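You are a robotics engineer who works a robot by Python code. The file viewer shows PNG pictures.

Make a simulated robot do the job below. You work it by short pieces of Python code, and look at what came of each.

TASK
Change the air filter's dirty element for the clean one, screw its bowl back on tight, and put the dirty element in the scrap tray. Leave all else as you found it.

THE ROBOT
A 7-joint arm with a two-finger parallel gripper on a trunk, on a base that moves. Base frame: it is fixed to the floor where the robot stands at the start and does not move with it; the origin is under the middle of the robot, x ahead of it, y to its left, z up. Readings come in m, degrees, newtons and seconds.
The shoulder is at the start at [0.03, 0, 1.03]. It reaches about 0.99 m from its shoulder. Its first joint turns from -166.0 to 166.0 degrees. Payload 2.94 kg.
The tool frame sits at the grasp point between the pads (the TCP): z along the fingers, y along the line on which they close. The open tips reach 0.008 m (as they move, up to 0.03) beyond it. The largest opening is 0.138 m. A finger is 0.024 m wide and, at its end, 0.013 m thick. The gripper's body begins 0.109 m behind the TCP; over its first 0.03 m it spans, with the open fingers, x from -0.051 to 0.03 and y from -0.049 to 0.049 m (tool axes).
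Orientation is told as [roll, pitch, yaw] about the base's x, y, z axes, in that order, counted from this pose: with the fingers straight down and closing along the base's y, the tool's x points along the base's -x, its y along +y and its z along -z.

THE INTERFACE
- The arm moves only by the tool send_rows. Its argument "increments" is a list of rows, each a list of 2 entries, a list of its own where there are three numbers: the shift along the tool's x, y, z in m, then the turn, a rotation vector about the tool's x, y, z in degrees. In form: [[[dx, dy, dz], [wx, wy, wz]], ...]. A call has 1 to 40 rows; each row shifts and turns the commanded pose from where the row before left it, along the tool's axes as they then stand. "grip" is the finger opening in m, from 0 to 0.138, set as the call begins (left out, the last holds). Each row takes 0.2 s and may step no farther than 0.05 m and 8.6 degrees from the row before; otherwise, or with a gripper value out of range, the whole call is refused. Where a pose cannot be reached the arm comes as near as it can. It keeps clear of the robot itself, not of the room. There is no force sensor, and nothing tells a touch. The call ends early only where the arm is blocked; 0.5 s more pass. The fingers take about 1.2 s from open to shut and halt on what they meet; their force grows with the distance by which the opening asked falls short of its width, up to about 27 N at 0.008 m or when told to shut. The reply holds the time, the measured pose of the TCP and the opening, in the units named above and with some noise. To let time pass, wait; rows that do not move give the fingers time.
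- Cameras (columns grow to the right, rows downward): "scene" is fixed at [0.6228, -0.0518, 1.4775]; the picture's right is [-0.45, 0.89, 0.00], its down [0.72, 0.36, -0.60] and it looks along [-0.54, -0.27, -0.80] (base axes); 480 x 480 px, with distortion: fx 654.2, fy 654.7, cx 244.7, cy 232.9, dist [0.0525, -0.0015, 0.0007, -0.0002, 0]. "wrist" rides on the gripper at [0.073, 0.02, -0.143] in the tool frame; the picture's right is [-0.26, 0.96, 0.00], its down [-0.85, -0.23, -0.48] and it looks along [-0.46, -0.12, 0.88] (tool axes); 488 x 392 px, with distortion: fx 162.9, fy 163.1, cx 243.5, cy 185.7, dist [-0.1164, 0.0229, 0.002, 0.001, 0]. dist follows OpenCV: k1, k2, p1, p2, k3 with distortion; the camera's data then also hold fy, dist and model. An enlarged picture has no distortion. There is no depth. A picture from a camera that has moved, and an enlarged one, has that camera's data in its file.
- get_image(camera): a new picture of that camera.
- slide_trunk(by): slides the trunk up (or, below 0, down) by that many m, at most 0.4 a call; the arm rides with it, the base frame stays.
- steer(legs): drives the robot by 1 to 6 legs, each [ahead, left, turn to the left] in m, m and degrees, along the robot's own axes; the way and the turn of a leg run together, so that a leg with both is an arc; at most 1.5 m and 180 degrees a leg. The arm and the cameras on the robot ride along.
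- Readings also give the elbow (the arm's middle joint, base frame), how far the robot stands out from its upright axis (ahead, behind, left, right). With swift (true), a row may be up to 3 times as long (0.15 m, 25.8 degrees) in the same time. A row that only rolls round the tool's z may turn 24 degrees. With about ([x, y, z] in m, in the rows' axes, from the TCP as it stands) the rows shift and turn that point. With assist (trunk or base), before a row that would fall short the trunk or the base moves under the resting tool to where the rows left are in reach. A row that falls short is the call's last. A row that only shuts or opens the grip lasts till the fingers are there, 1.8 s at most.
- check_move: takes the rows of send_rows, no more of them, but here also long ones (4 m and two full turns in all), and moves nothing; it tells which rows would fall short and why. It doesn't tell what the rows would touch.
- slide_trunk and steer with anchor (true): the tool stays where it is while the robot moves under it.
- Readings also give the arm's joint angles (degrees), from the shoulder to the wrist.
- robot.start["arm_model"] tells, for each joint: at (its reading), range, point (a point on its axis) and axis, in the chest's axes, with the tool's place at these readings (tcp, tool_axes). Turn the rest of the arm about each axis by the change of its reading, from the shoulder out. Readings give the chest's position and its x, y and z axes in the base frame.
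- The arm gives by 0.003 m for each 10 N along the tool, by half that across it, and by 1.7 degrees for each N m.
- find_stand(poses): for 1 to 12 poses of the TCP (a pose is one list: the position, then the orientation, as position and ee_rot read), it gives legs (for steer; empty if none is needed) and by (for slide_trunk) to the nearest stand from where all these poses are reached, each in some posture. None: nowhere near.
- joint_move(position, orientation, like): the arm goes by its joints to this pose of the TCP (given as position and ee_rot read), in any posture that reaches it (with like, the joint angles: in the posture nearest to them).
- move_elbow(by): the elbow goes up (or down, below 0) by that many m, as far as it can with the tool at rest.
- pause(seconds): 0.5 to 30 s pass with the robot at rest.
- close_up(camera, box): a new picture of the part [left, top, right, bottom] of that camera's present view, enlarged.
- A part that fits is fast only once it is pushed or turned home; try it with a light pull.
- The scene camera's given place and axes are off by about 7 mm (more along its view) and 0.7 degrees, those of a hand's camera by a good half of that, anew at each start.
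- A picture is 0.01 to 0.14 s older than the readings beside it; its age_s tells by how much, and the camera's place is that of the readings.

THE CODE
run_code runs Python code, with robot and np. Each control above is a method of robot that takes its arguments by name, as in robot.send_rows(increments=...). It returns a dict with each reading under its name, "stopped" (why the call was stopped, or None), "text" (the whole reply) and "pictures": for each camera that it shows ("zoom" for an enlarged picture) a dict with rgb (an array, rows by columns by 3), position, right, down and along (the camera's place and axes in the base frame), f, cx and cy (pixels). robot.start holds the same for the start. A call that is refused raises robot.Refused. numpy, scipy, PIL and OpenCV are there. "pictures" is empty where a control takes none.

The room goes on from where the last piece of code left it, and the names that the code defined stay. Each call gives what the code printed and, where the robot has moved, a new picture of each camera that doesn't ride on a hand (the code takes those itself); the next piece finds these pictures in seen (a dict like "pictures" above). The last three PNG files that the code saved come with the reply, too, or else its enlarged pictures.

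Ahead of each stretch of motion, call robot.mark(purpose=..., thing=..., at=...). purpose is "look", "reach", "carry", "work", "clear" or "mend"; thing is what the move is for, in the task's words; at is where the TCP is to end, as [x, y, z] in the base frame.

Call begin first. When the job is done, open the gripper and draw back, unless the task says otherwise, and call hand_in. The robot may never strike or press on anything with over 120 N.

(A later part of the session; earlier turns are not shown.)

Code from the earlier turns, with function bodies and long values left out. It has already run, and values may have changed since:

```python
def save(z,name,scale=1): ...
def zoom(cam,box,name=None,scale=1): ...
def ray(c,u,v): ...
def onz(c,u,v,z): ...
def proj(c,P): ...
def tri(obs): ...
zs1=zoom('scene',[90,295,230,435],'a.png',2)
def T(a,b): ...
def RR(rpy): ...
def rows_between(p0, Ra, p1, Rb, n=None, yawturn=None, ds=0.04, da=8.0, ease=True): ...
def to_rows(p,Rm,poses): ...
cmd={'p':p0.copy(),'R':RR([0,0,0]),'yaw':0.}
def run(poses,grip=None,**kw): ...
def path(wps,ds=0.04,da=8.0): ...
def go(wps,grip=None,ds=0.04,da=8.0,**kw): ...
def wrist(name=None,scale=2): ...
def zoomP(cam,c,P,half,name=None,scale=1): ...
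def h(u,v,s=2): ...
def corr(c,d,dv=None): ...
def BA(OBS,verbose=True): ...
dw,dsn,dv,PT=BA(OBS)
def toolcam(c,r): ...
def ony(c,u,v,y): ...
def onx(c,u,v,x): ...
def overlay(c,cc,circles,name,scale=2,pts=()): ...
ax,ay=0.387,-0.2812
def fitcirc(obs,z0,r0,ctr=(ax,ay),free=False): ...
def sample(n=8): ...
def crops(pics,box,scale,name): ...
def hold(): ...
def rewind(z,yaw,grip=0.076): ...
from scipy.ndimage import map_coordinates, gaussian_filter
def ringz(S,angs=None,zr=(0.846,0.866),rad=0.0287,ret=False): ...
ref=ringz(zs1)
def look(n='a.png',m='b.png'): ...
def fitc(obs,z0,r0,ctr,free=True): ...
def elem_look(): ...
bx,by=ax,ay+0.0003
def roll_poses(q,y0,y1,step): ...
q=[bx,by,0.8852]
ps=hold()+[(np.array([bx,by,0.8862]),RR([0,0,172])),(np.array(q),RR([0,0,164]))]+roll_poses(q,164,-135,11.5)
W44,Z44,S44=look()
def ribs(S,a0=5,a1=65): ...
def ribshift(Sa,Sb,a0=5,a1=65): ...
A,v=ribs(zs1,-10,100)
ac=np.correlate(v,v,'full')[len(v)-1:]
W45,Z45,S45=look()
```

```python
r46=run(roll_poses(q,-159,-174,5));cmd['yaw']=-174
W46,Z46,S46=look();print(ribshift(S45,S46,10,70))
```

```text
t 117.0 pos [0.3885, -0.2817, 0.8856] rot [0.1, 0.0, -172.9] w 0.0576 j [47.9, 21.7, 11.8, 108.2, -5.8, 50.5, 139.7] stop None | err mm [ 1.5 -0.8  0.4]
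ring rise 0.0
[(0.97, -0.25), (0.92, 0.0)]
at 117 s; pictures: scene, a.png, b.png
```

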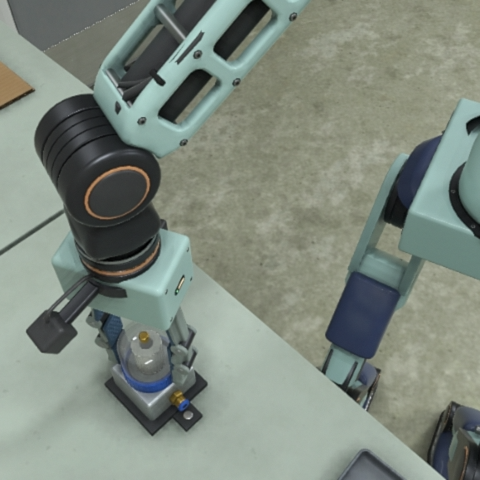

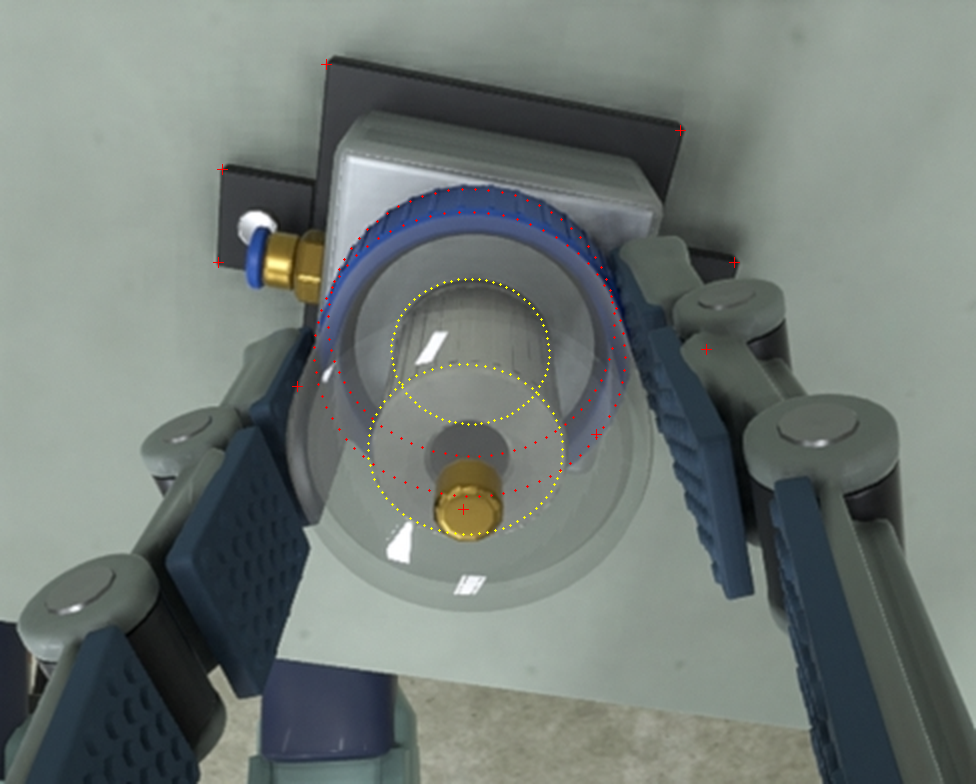

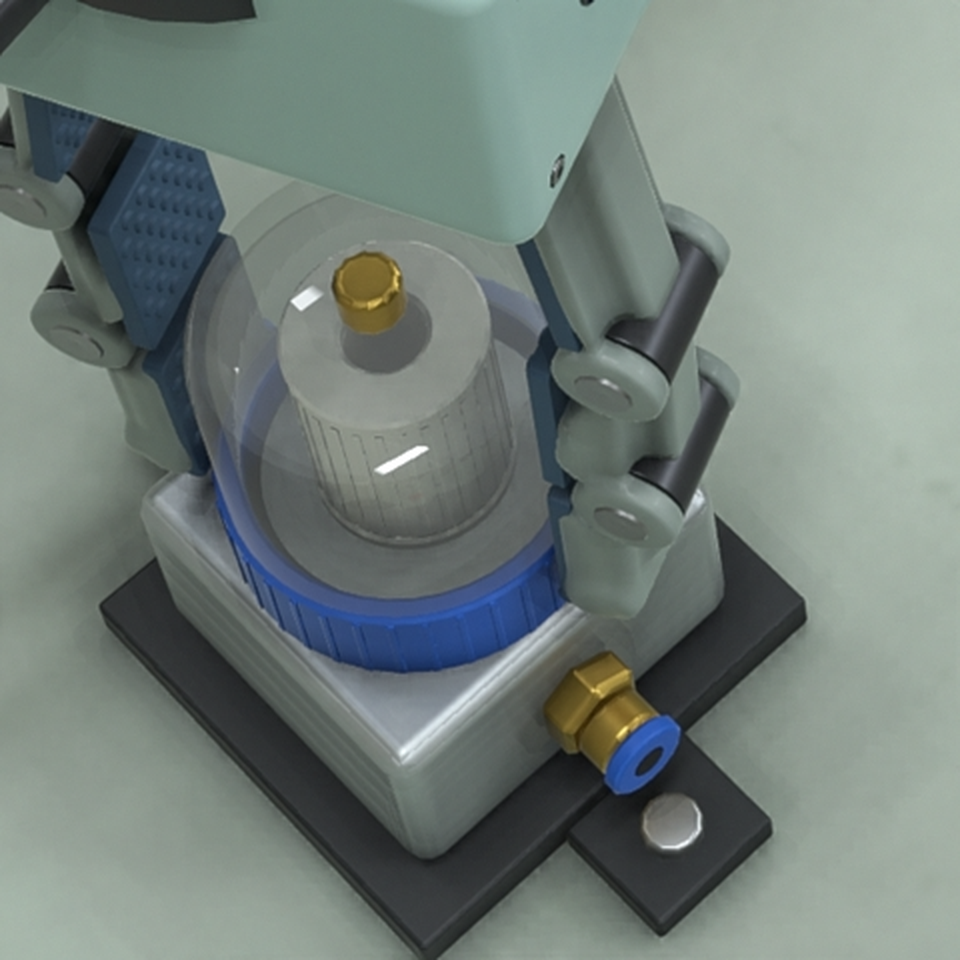

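```python
r47=run(roll_poses(q,-174,-181,3.5));cmd['yaw']=-181
W47,Z47,S47=look();print(ribshift(S46,S47,5,65))
crops([S45,S46,S47],(150,115,220,175),5,'c.png')
```

```text
t 117.7 pos [0.3878, -0.2798, 0.8855] rot [-0.1, -0.2, 179.6] w 0.0576 j [46.5, 21.7, 10.1, 108.2, -5.0, 50.7, 146.6] stop None | err mm [0.8 1.1 0.3]
ring rise 0.0
[(0.99, 0.0), (0.9, 0.25)]
at 118 s; pictures: scene, a.png, b.png, c.png
```

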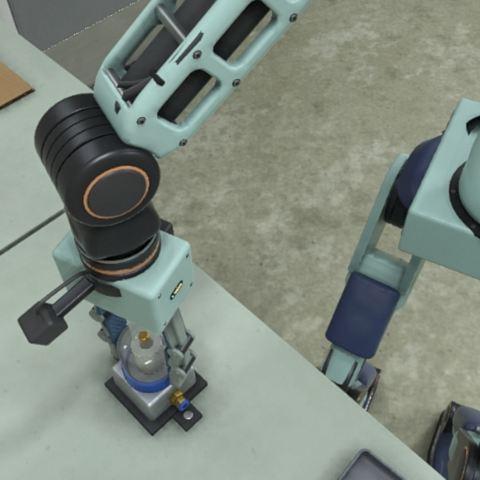

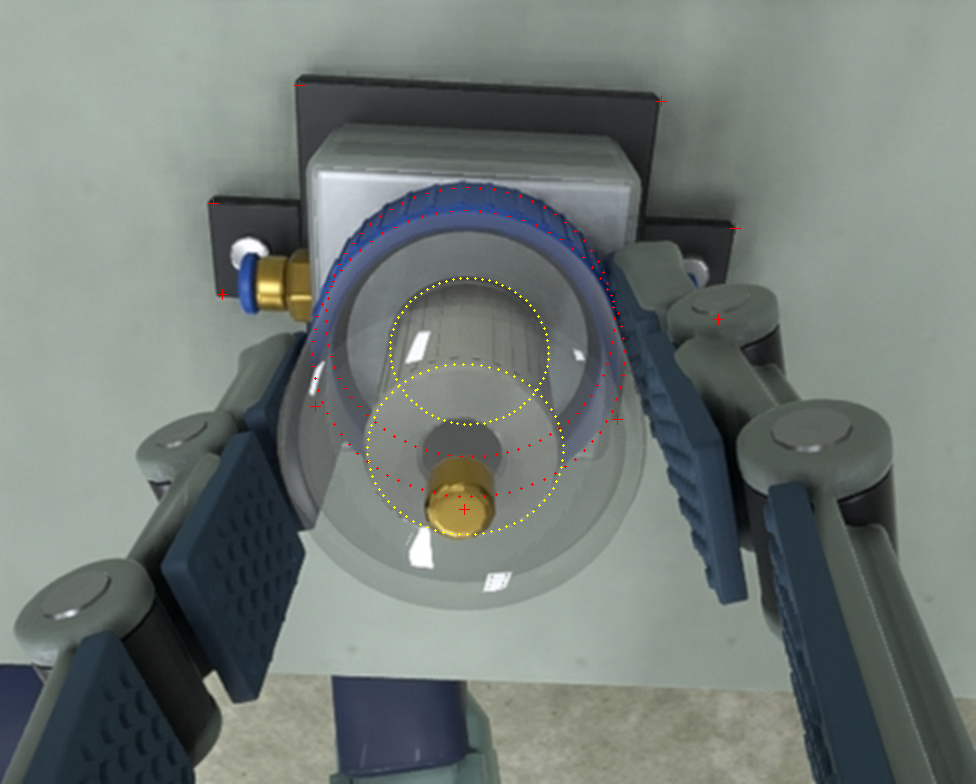

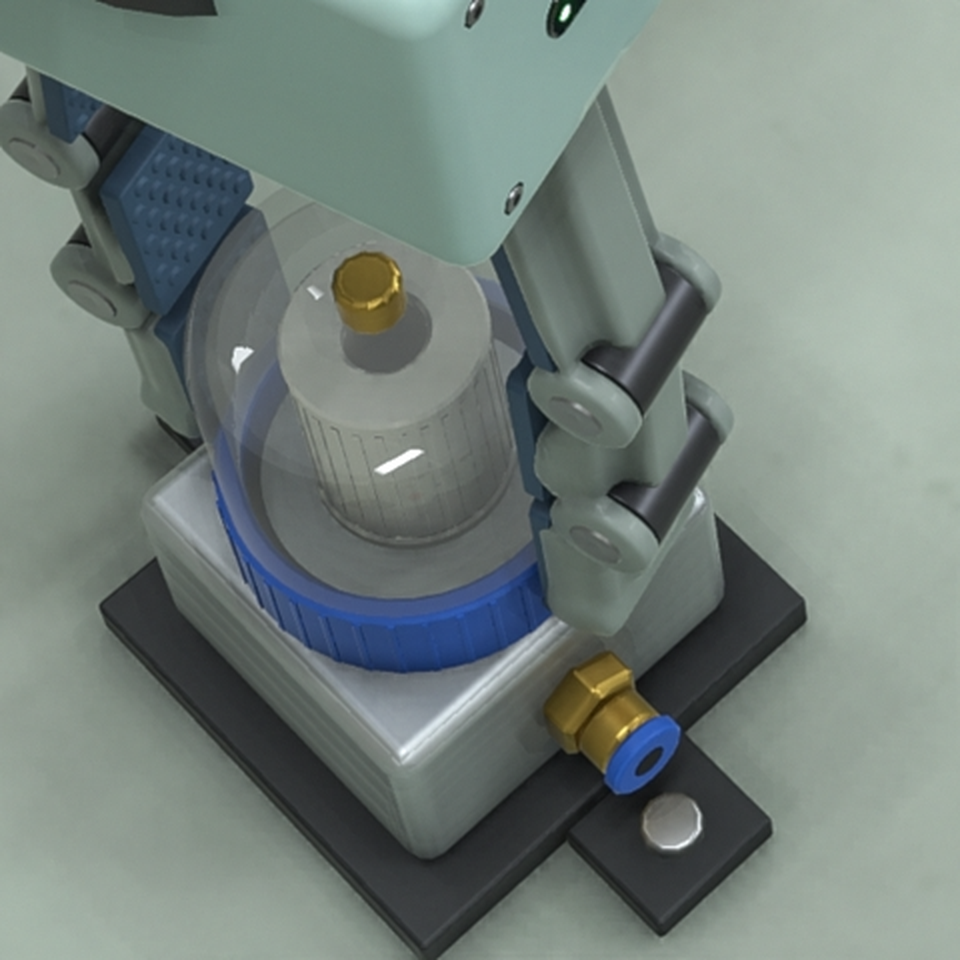

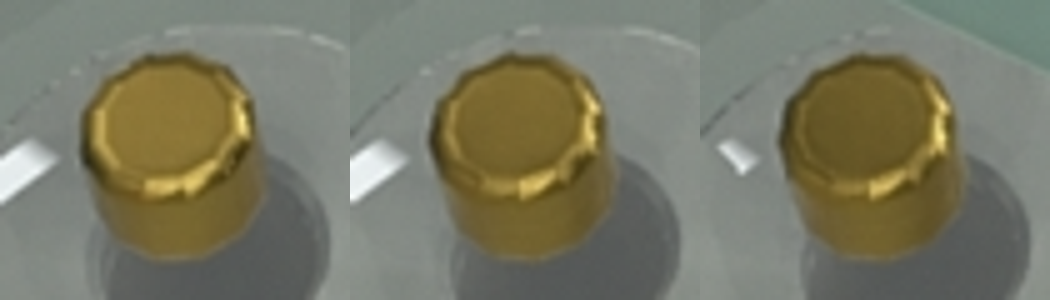

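```python
robot.mark(purpose='clear',thing="air filter's bowl",at=[0.375,-0.285,1.02])
ps,y=path([([bx,by,0.91],-181,1),([bx,by,0.945],-177,1),([0.383,-0.283,0.985],-169,1),([0.375,-0.285,1.02],-161,1)])
r48=run(hold()+ps,grip=0.09);cmd['yaw']=y
W48=wrist('a.png')
Z48=zoomP('wrist',W48,[0.625,-0.385,0.83],55,'b.png',2)
S48=zoom('scene',[90,295,230,435])
print('ring rise',np.nanmean(ringz(S48)-ref)*1e3, ribshift(S47,S48))
crops([zs1,S48],(40,60,420,480),2,'c.png')
```

```text
t 119.6 pos [0.3747, -0.2821, 1.0197] rot [0.1, 0.2, -160.9] w 0.0897 j [49.2, 11.3, 11.3, 98.6, -2.2, 70.2, 123.4] stop None | err mm [-0.3  2.9 -0.3]
ring rise 0.196666666666645 [(0.97, 0.0), (0.91, 0.25)]
at 120 s; pictures: scene, a.png, b.png, c.png
```

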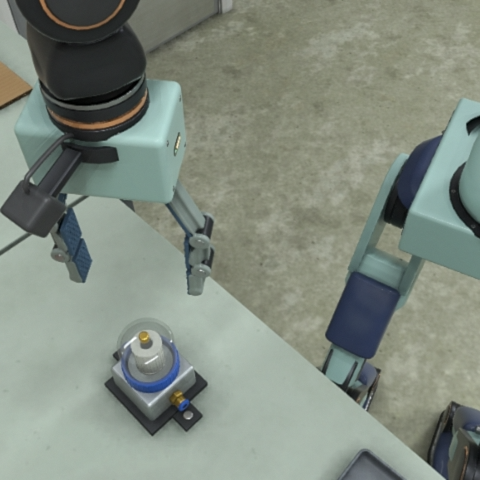

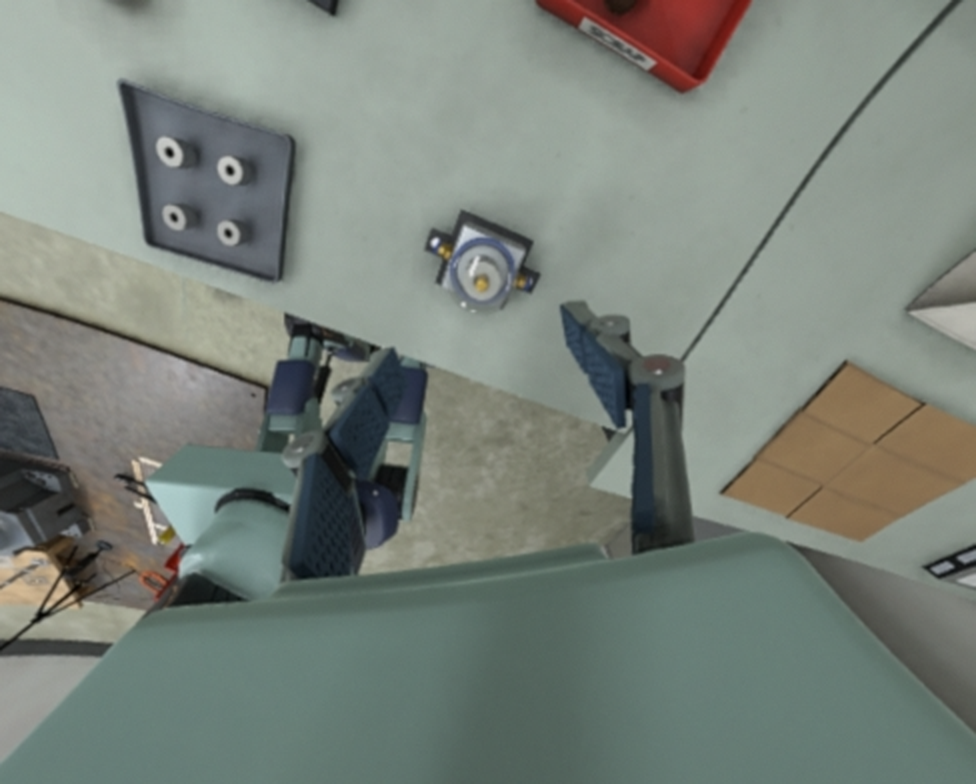

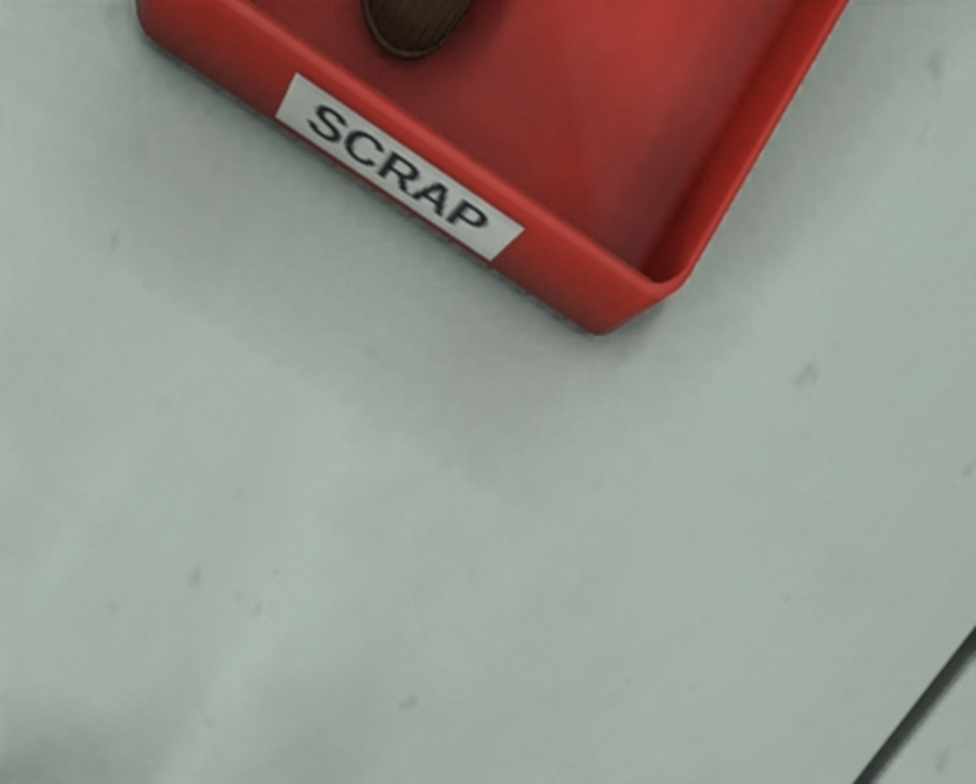

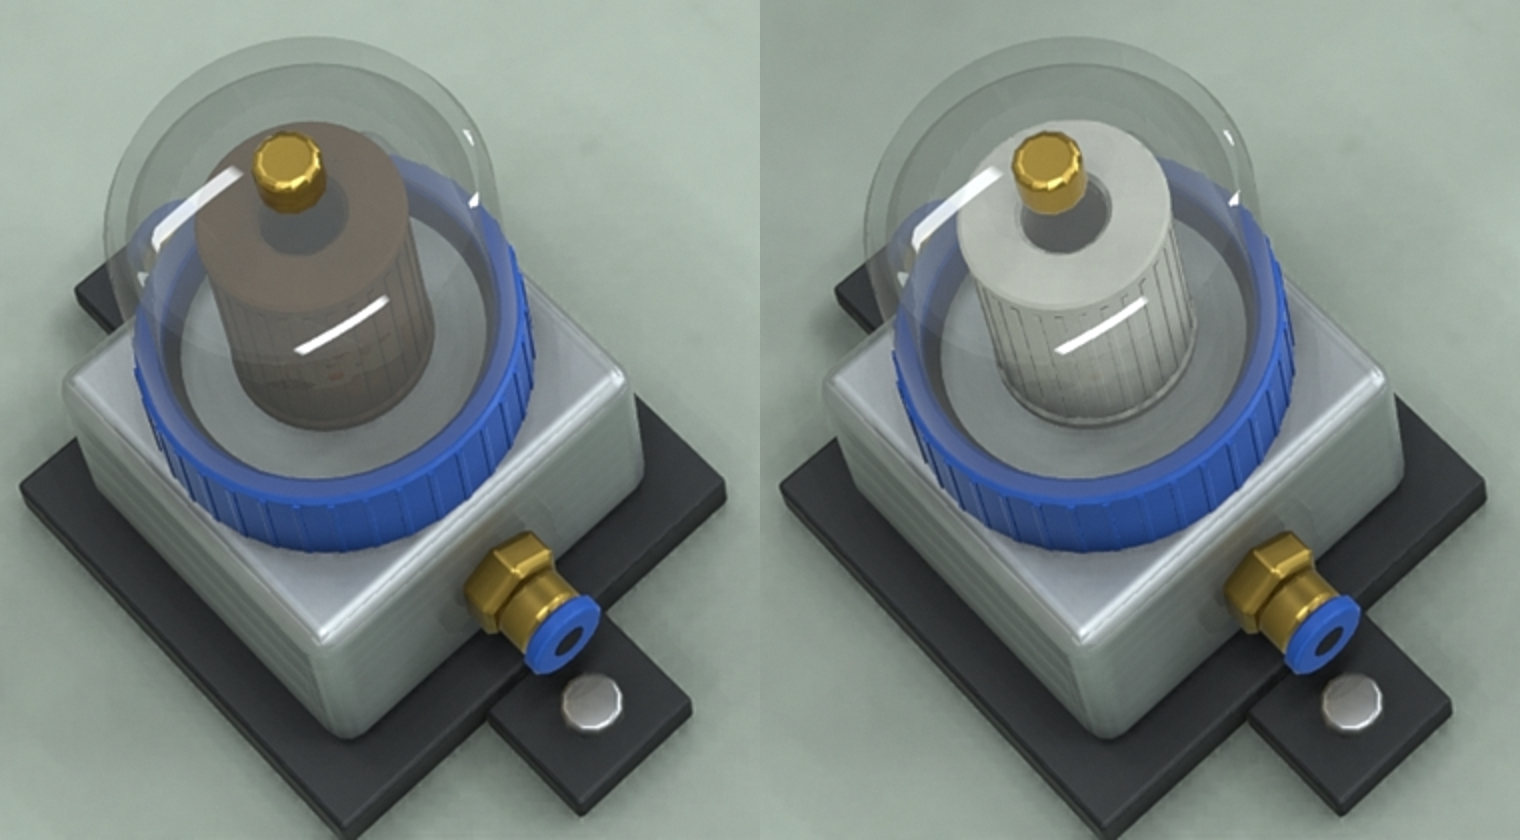

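```python
def edge(S,cols,y0,y1):
    im=gaussian_filter(S['rgb'].astype(float).sum(2),0.8);out=[]
    for x in cols:
        g=np.abs(np.gradient(im[:,x]))[y0:y1];i=np.argmax(g[1:-1])+1;a,b,c=g[i-1:i+2];out.append(y0+i+0.5*(a-c)/(a-2*b+c))
    return np.array(out)
Ss=[zoom('scene',[90,295,230,435]) for i in range(3)]
for n,cols,y0,y1 in[('bowl outline',range(175,220),72,86),('bowl inner top',range(180,220),87,98),('ring inner',range(180,225),293,305),('ring bottom',range(185,225),329,341),('brass',range(176,192),120,131),('plate ref',range(360,395),255,300)]:
    print(n,[round(float(np.median(edge(S,cols,y0,y1)-edge(zs1,cols,y0,y1))),3) for S in Ss+[S44,S45]],'px (1.75 px per mm, negative = higher)')
```

```text
bowl outline [-0.01, -0.027, -0.033, -0.342, -0.352] px (1.75 px per mm, negative = higher)
bowl inner top [-0.032, -0.03, -0.048, -0.48, -0.25] px (1.75 px per mm, negative = higher)
ring inner [0.073, 0.061, 0.077, -0.244, -0.232] px (1.75 px per mm, negative = higher)
ring bottom [-0.067, -0.059, -0.066, -0.121, -0.102] px (1.75 px per mm, negative = higher)
brass [3.939, 3.928, 3.931, 3.618, 3.751] px (1.75 px per mm, negative = higher)
plate ref [0.0, 0.001, 0.005, 0.01, 0.004] px (1.75 px per mm, negative = higher)
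at 120 s; pictures: 234_zoom.png, 235_zoom.png, 236_zoom.png
```

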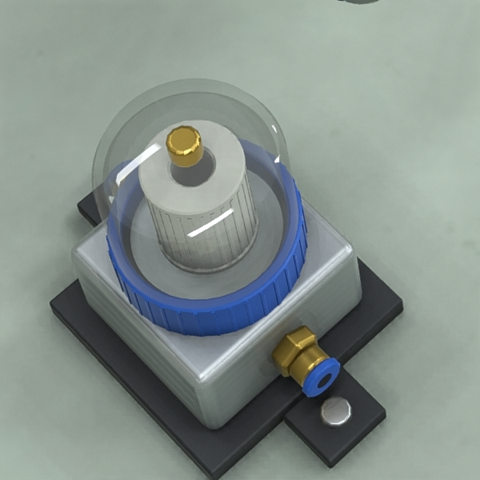

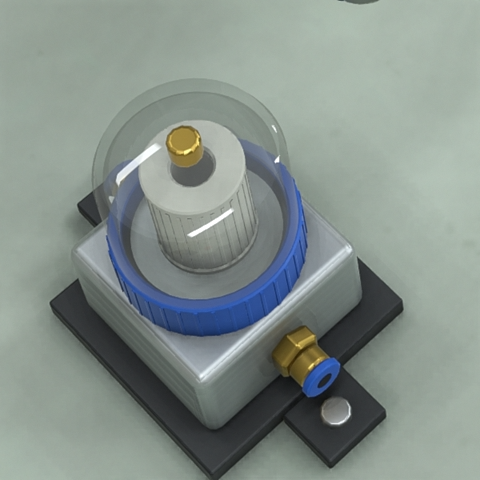

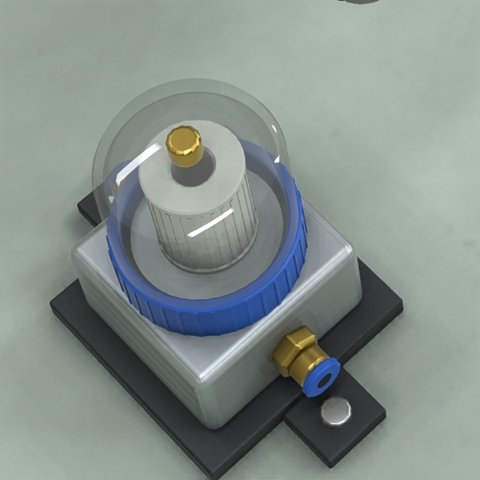

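Request:
hand_in()

```text
Handed in.
```

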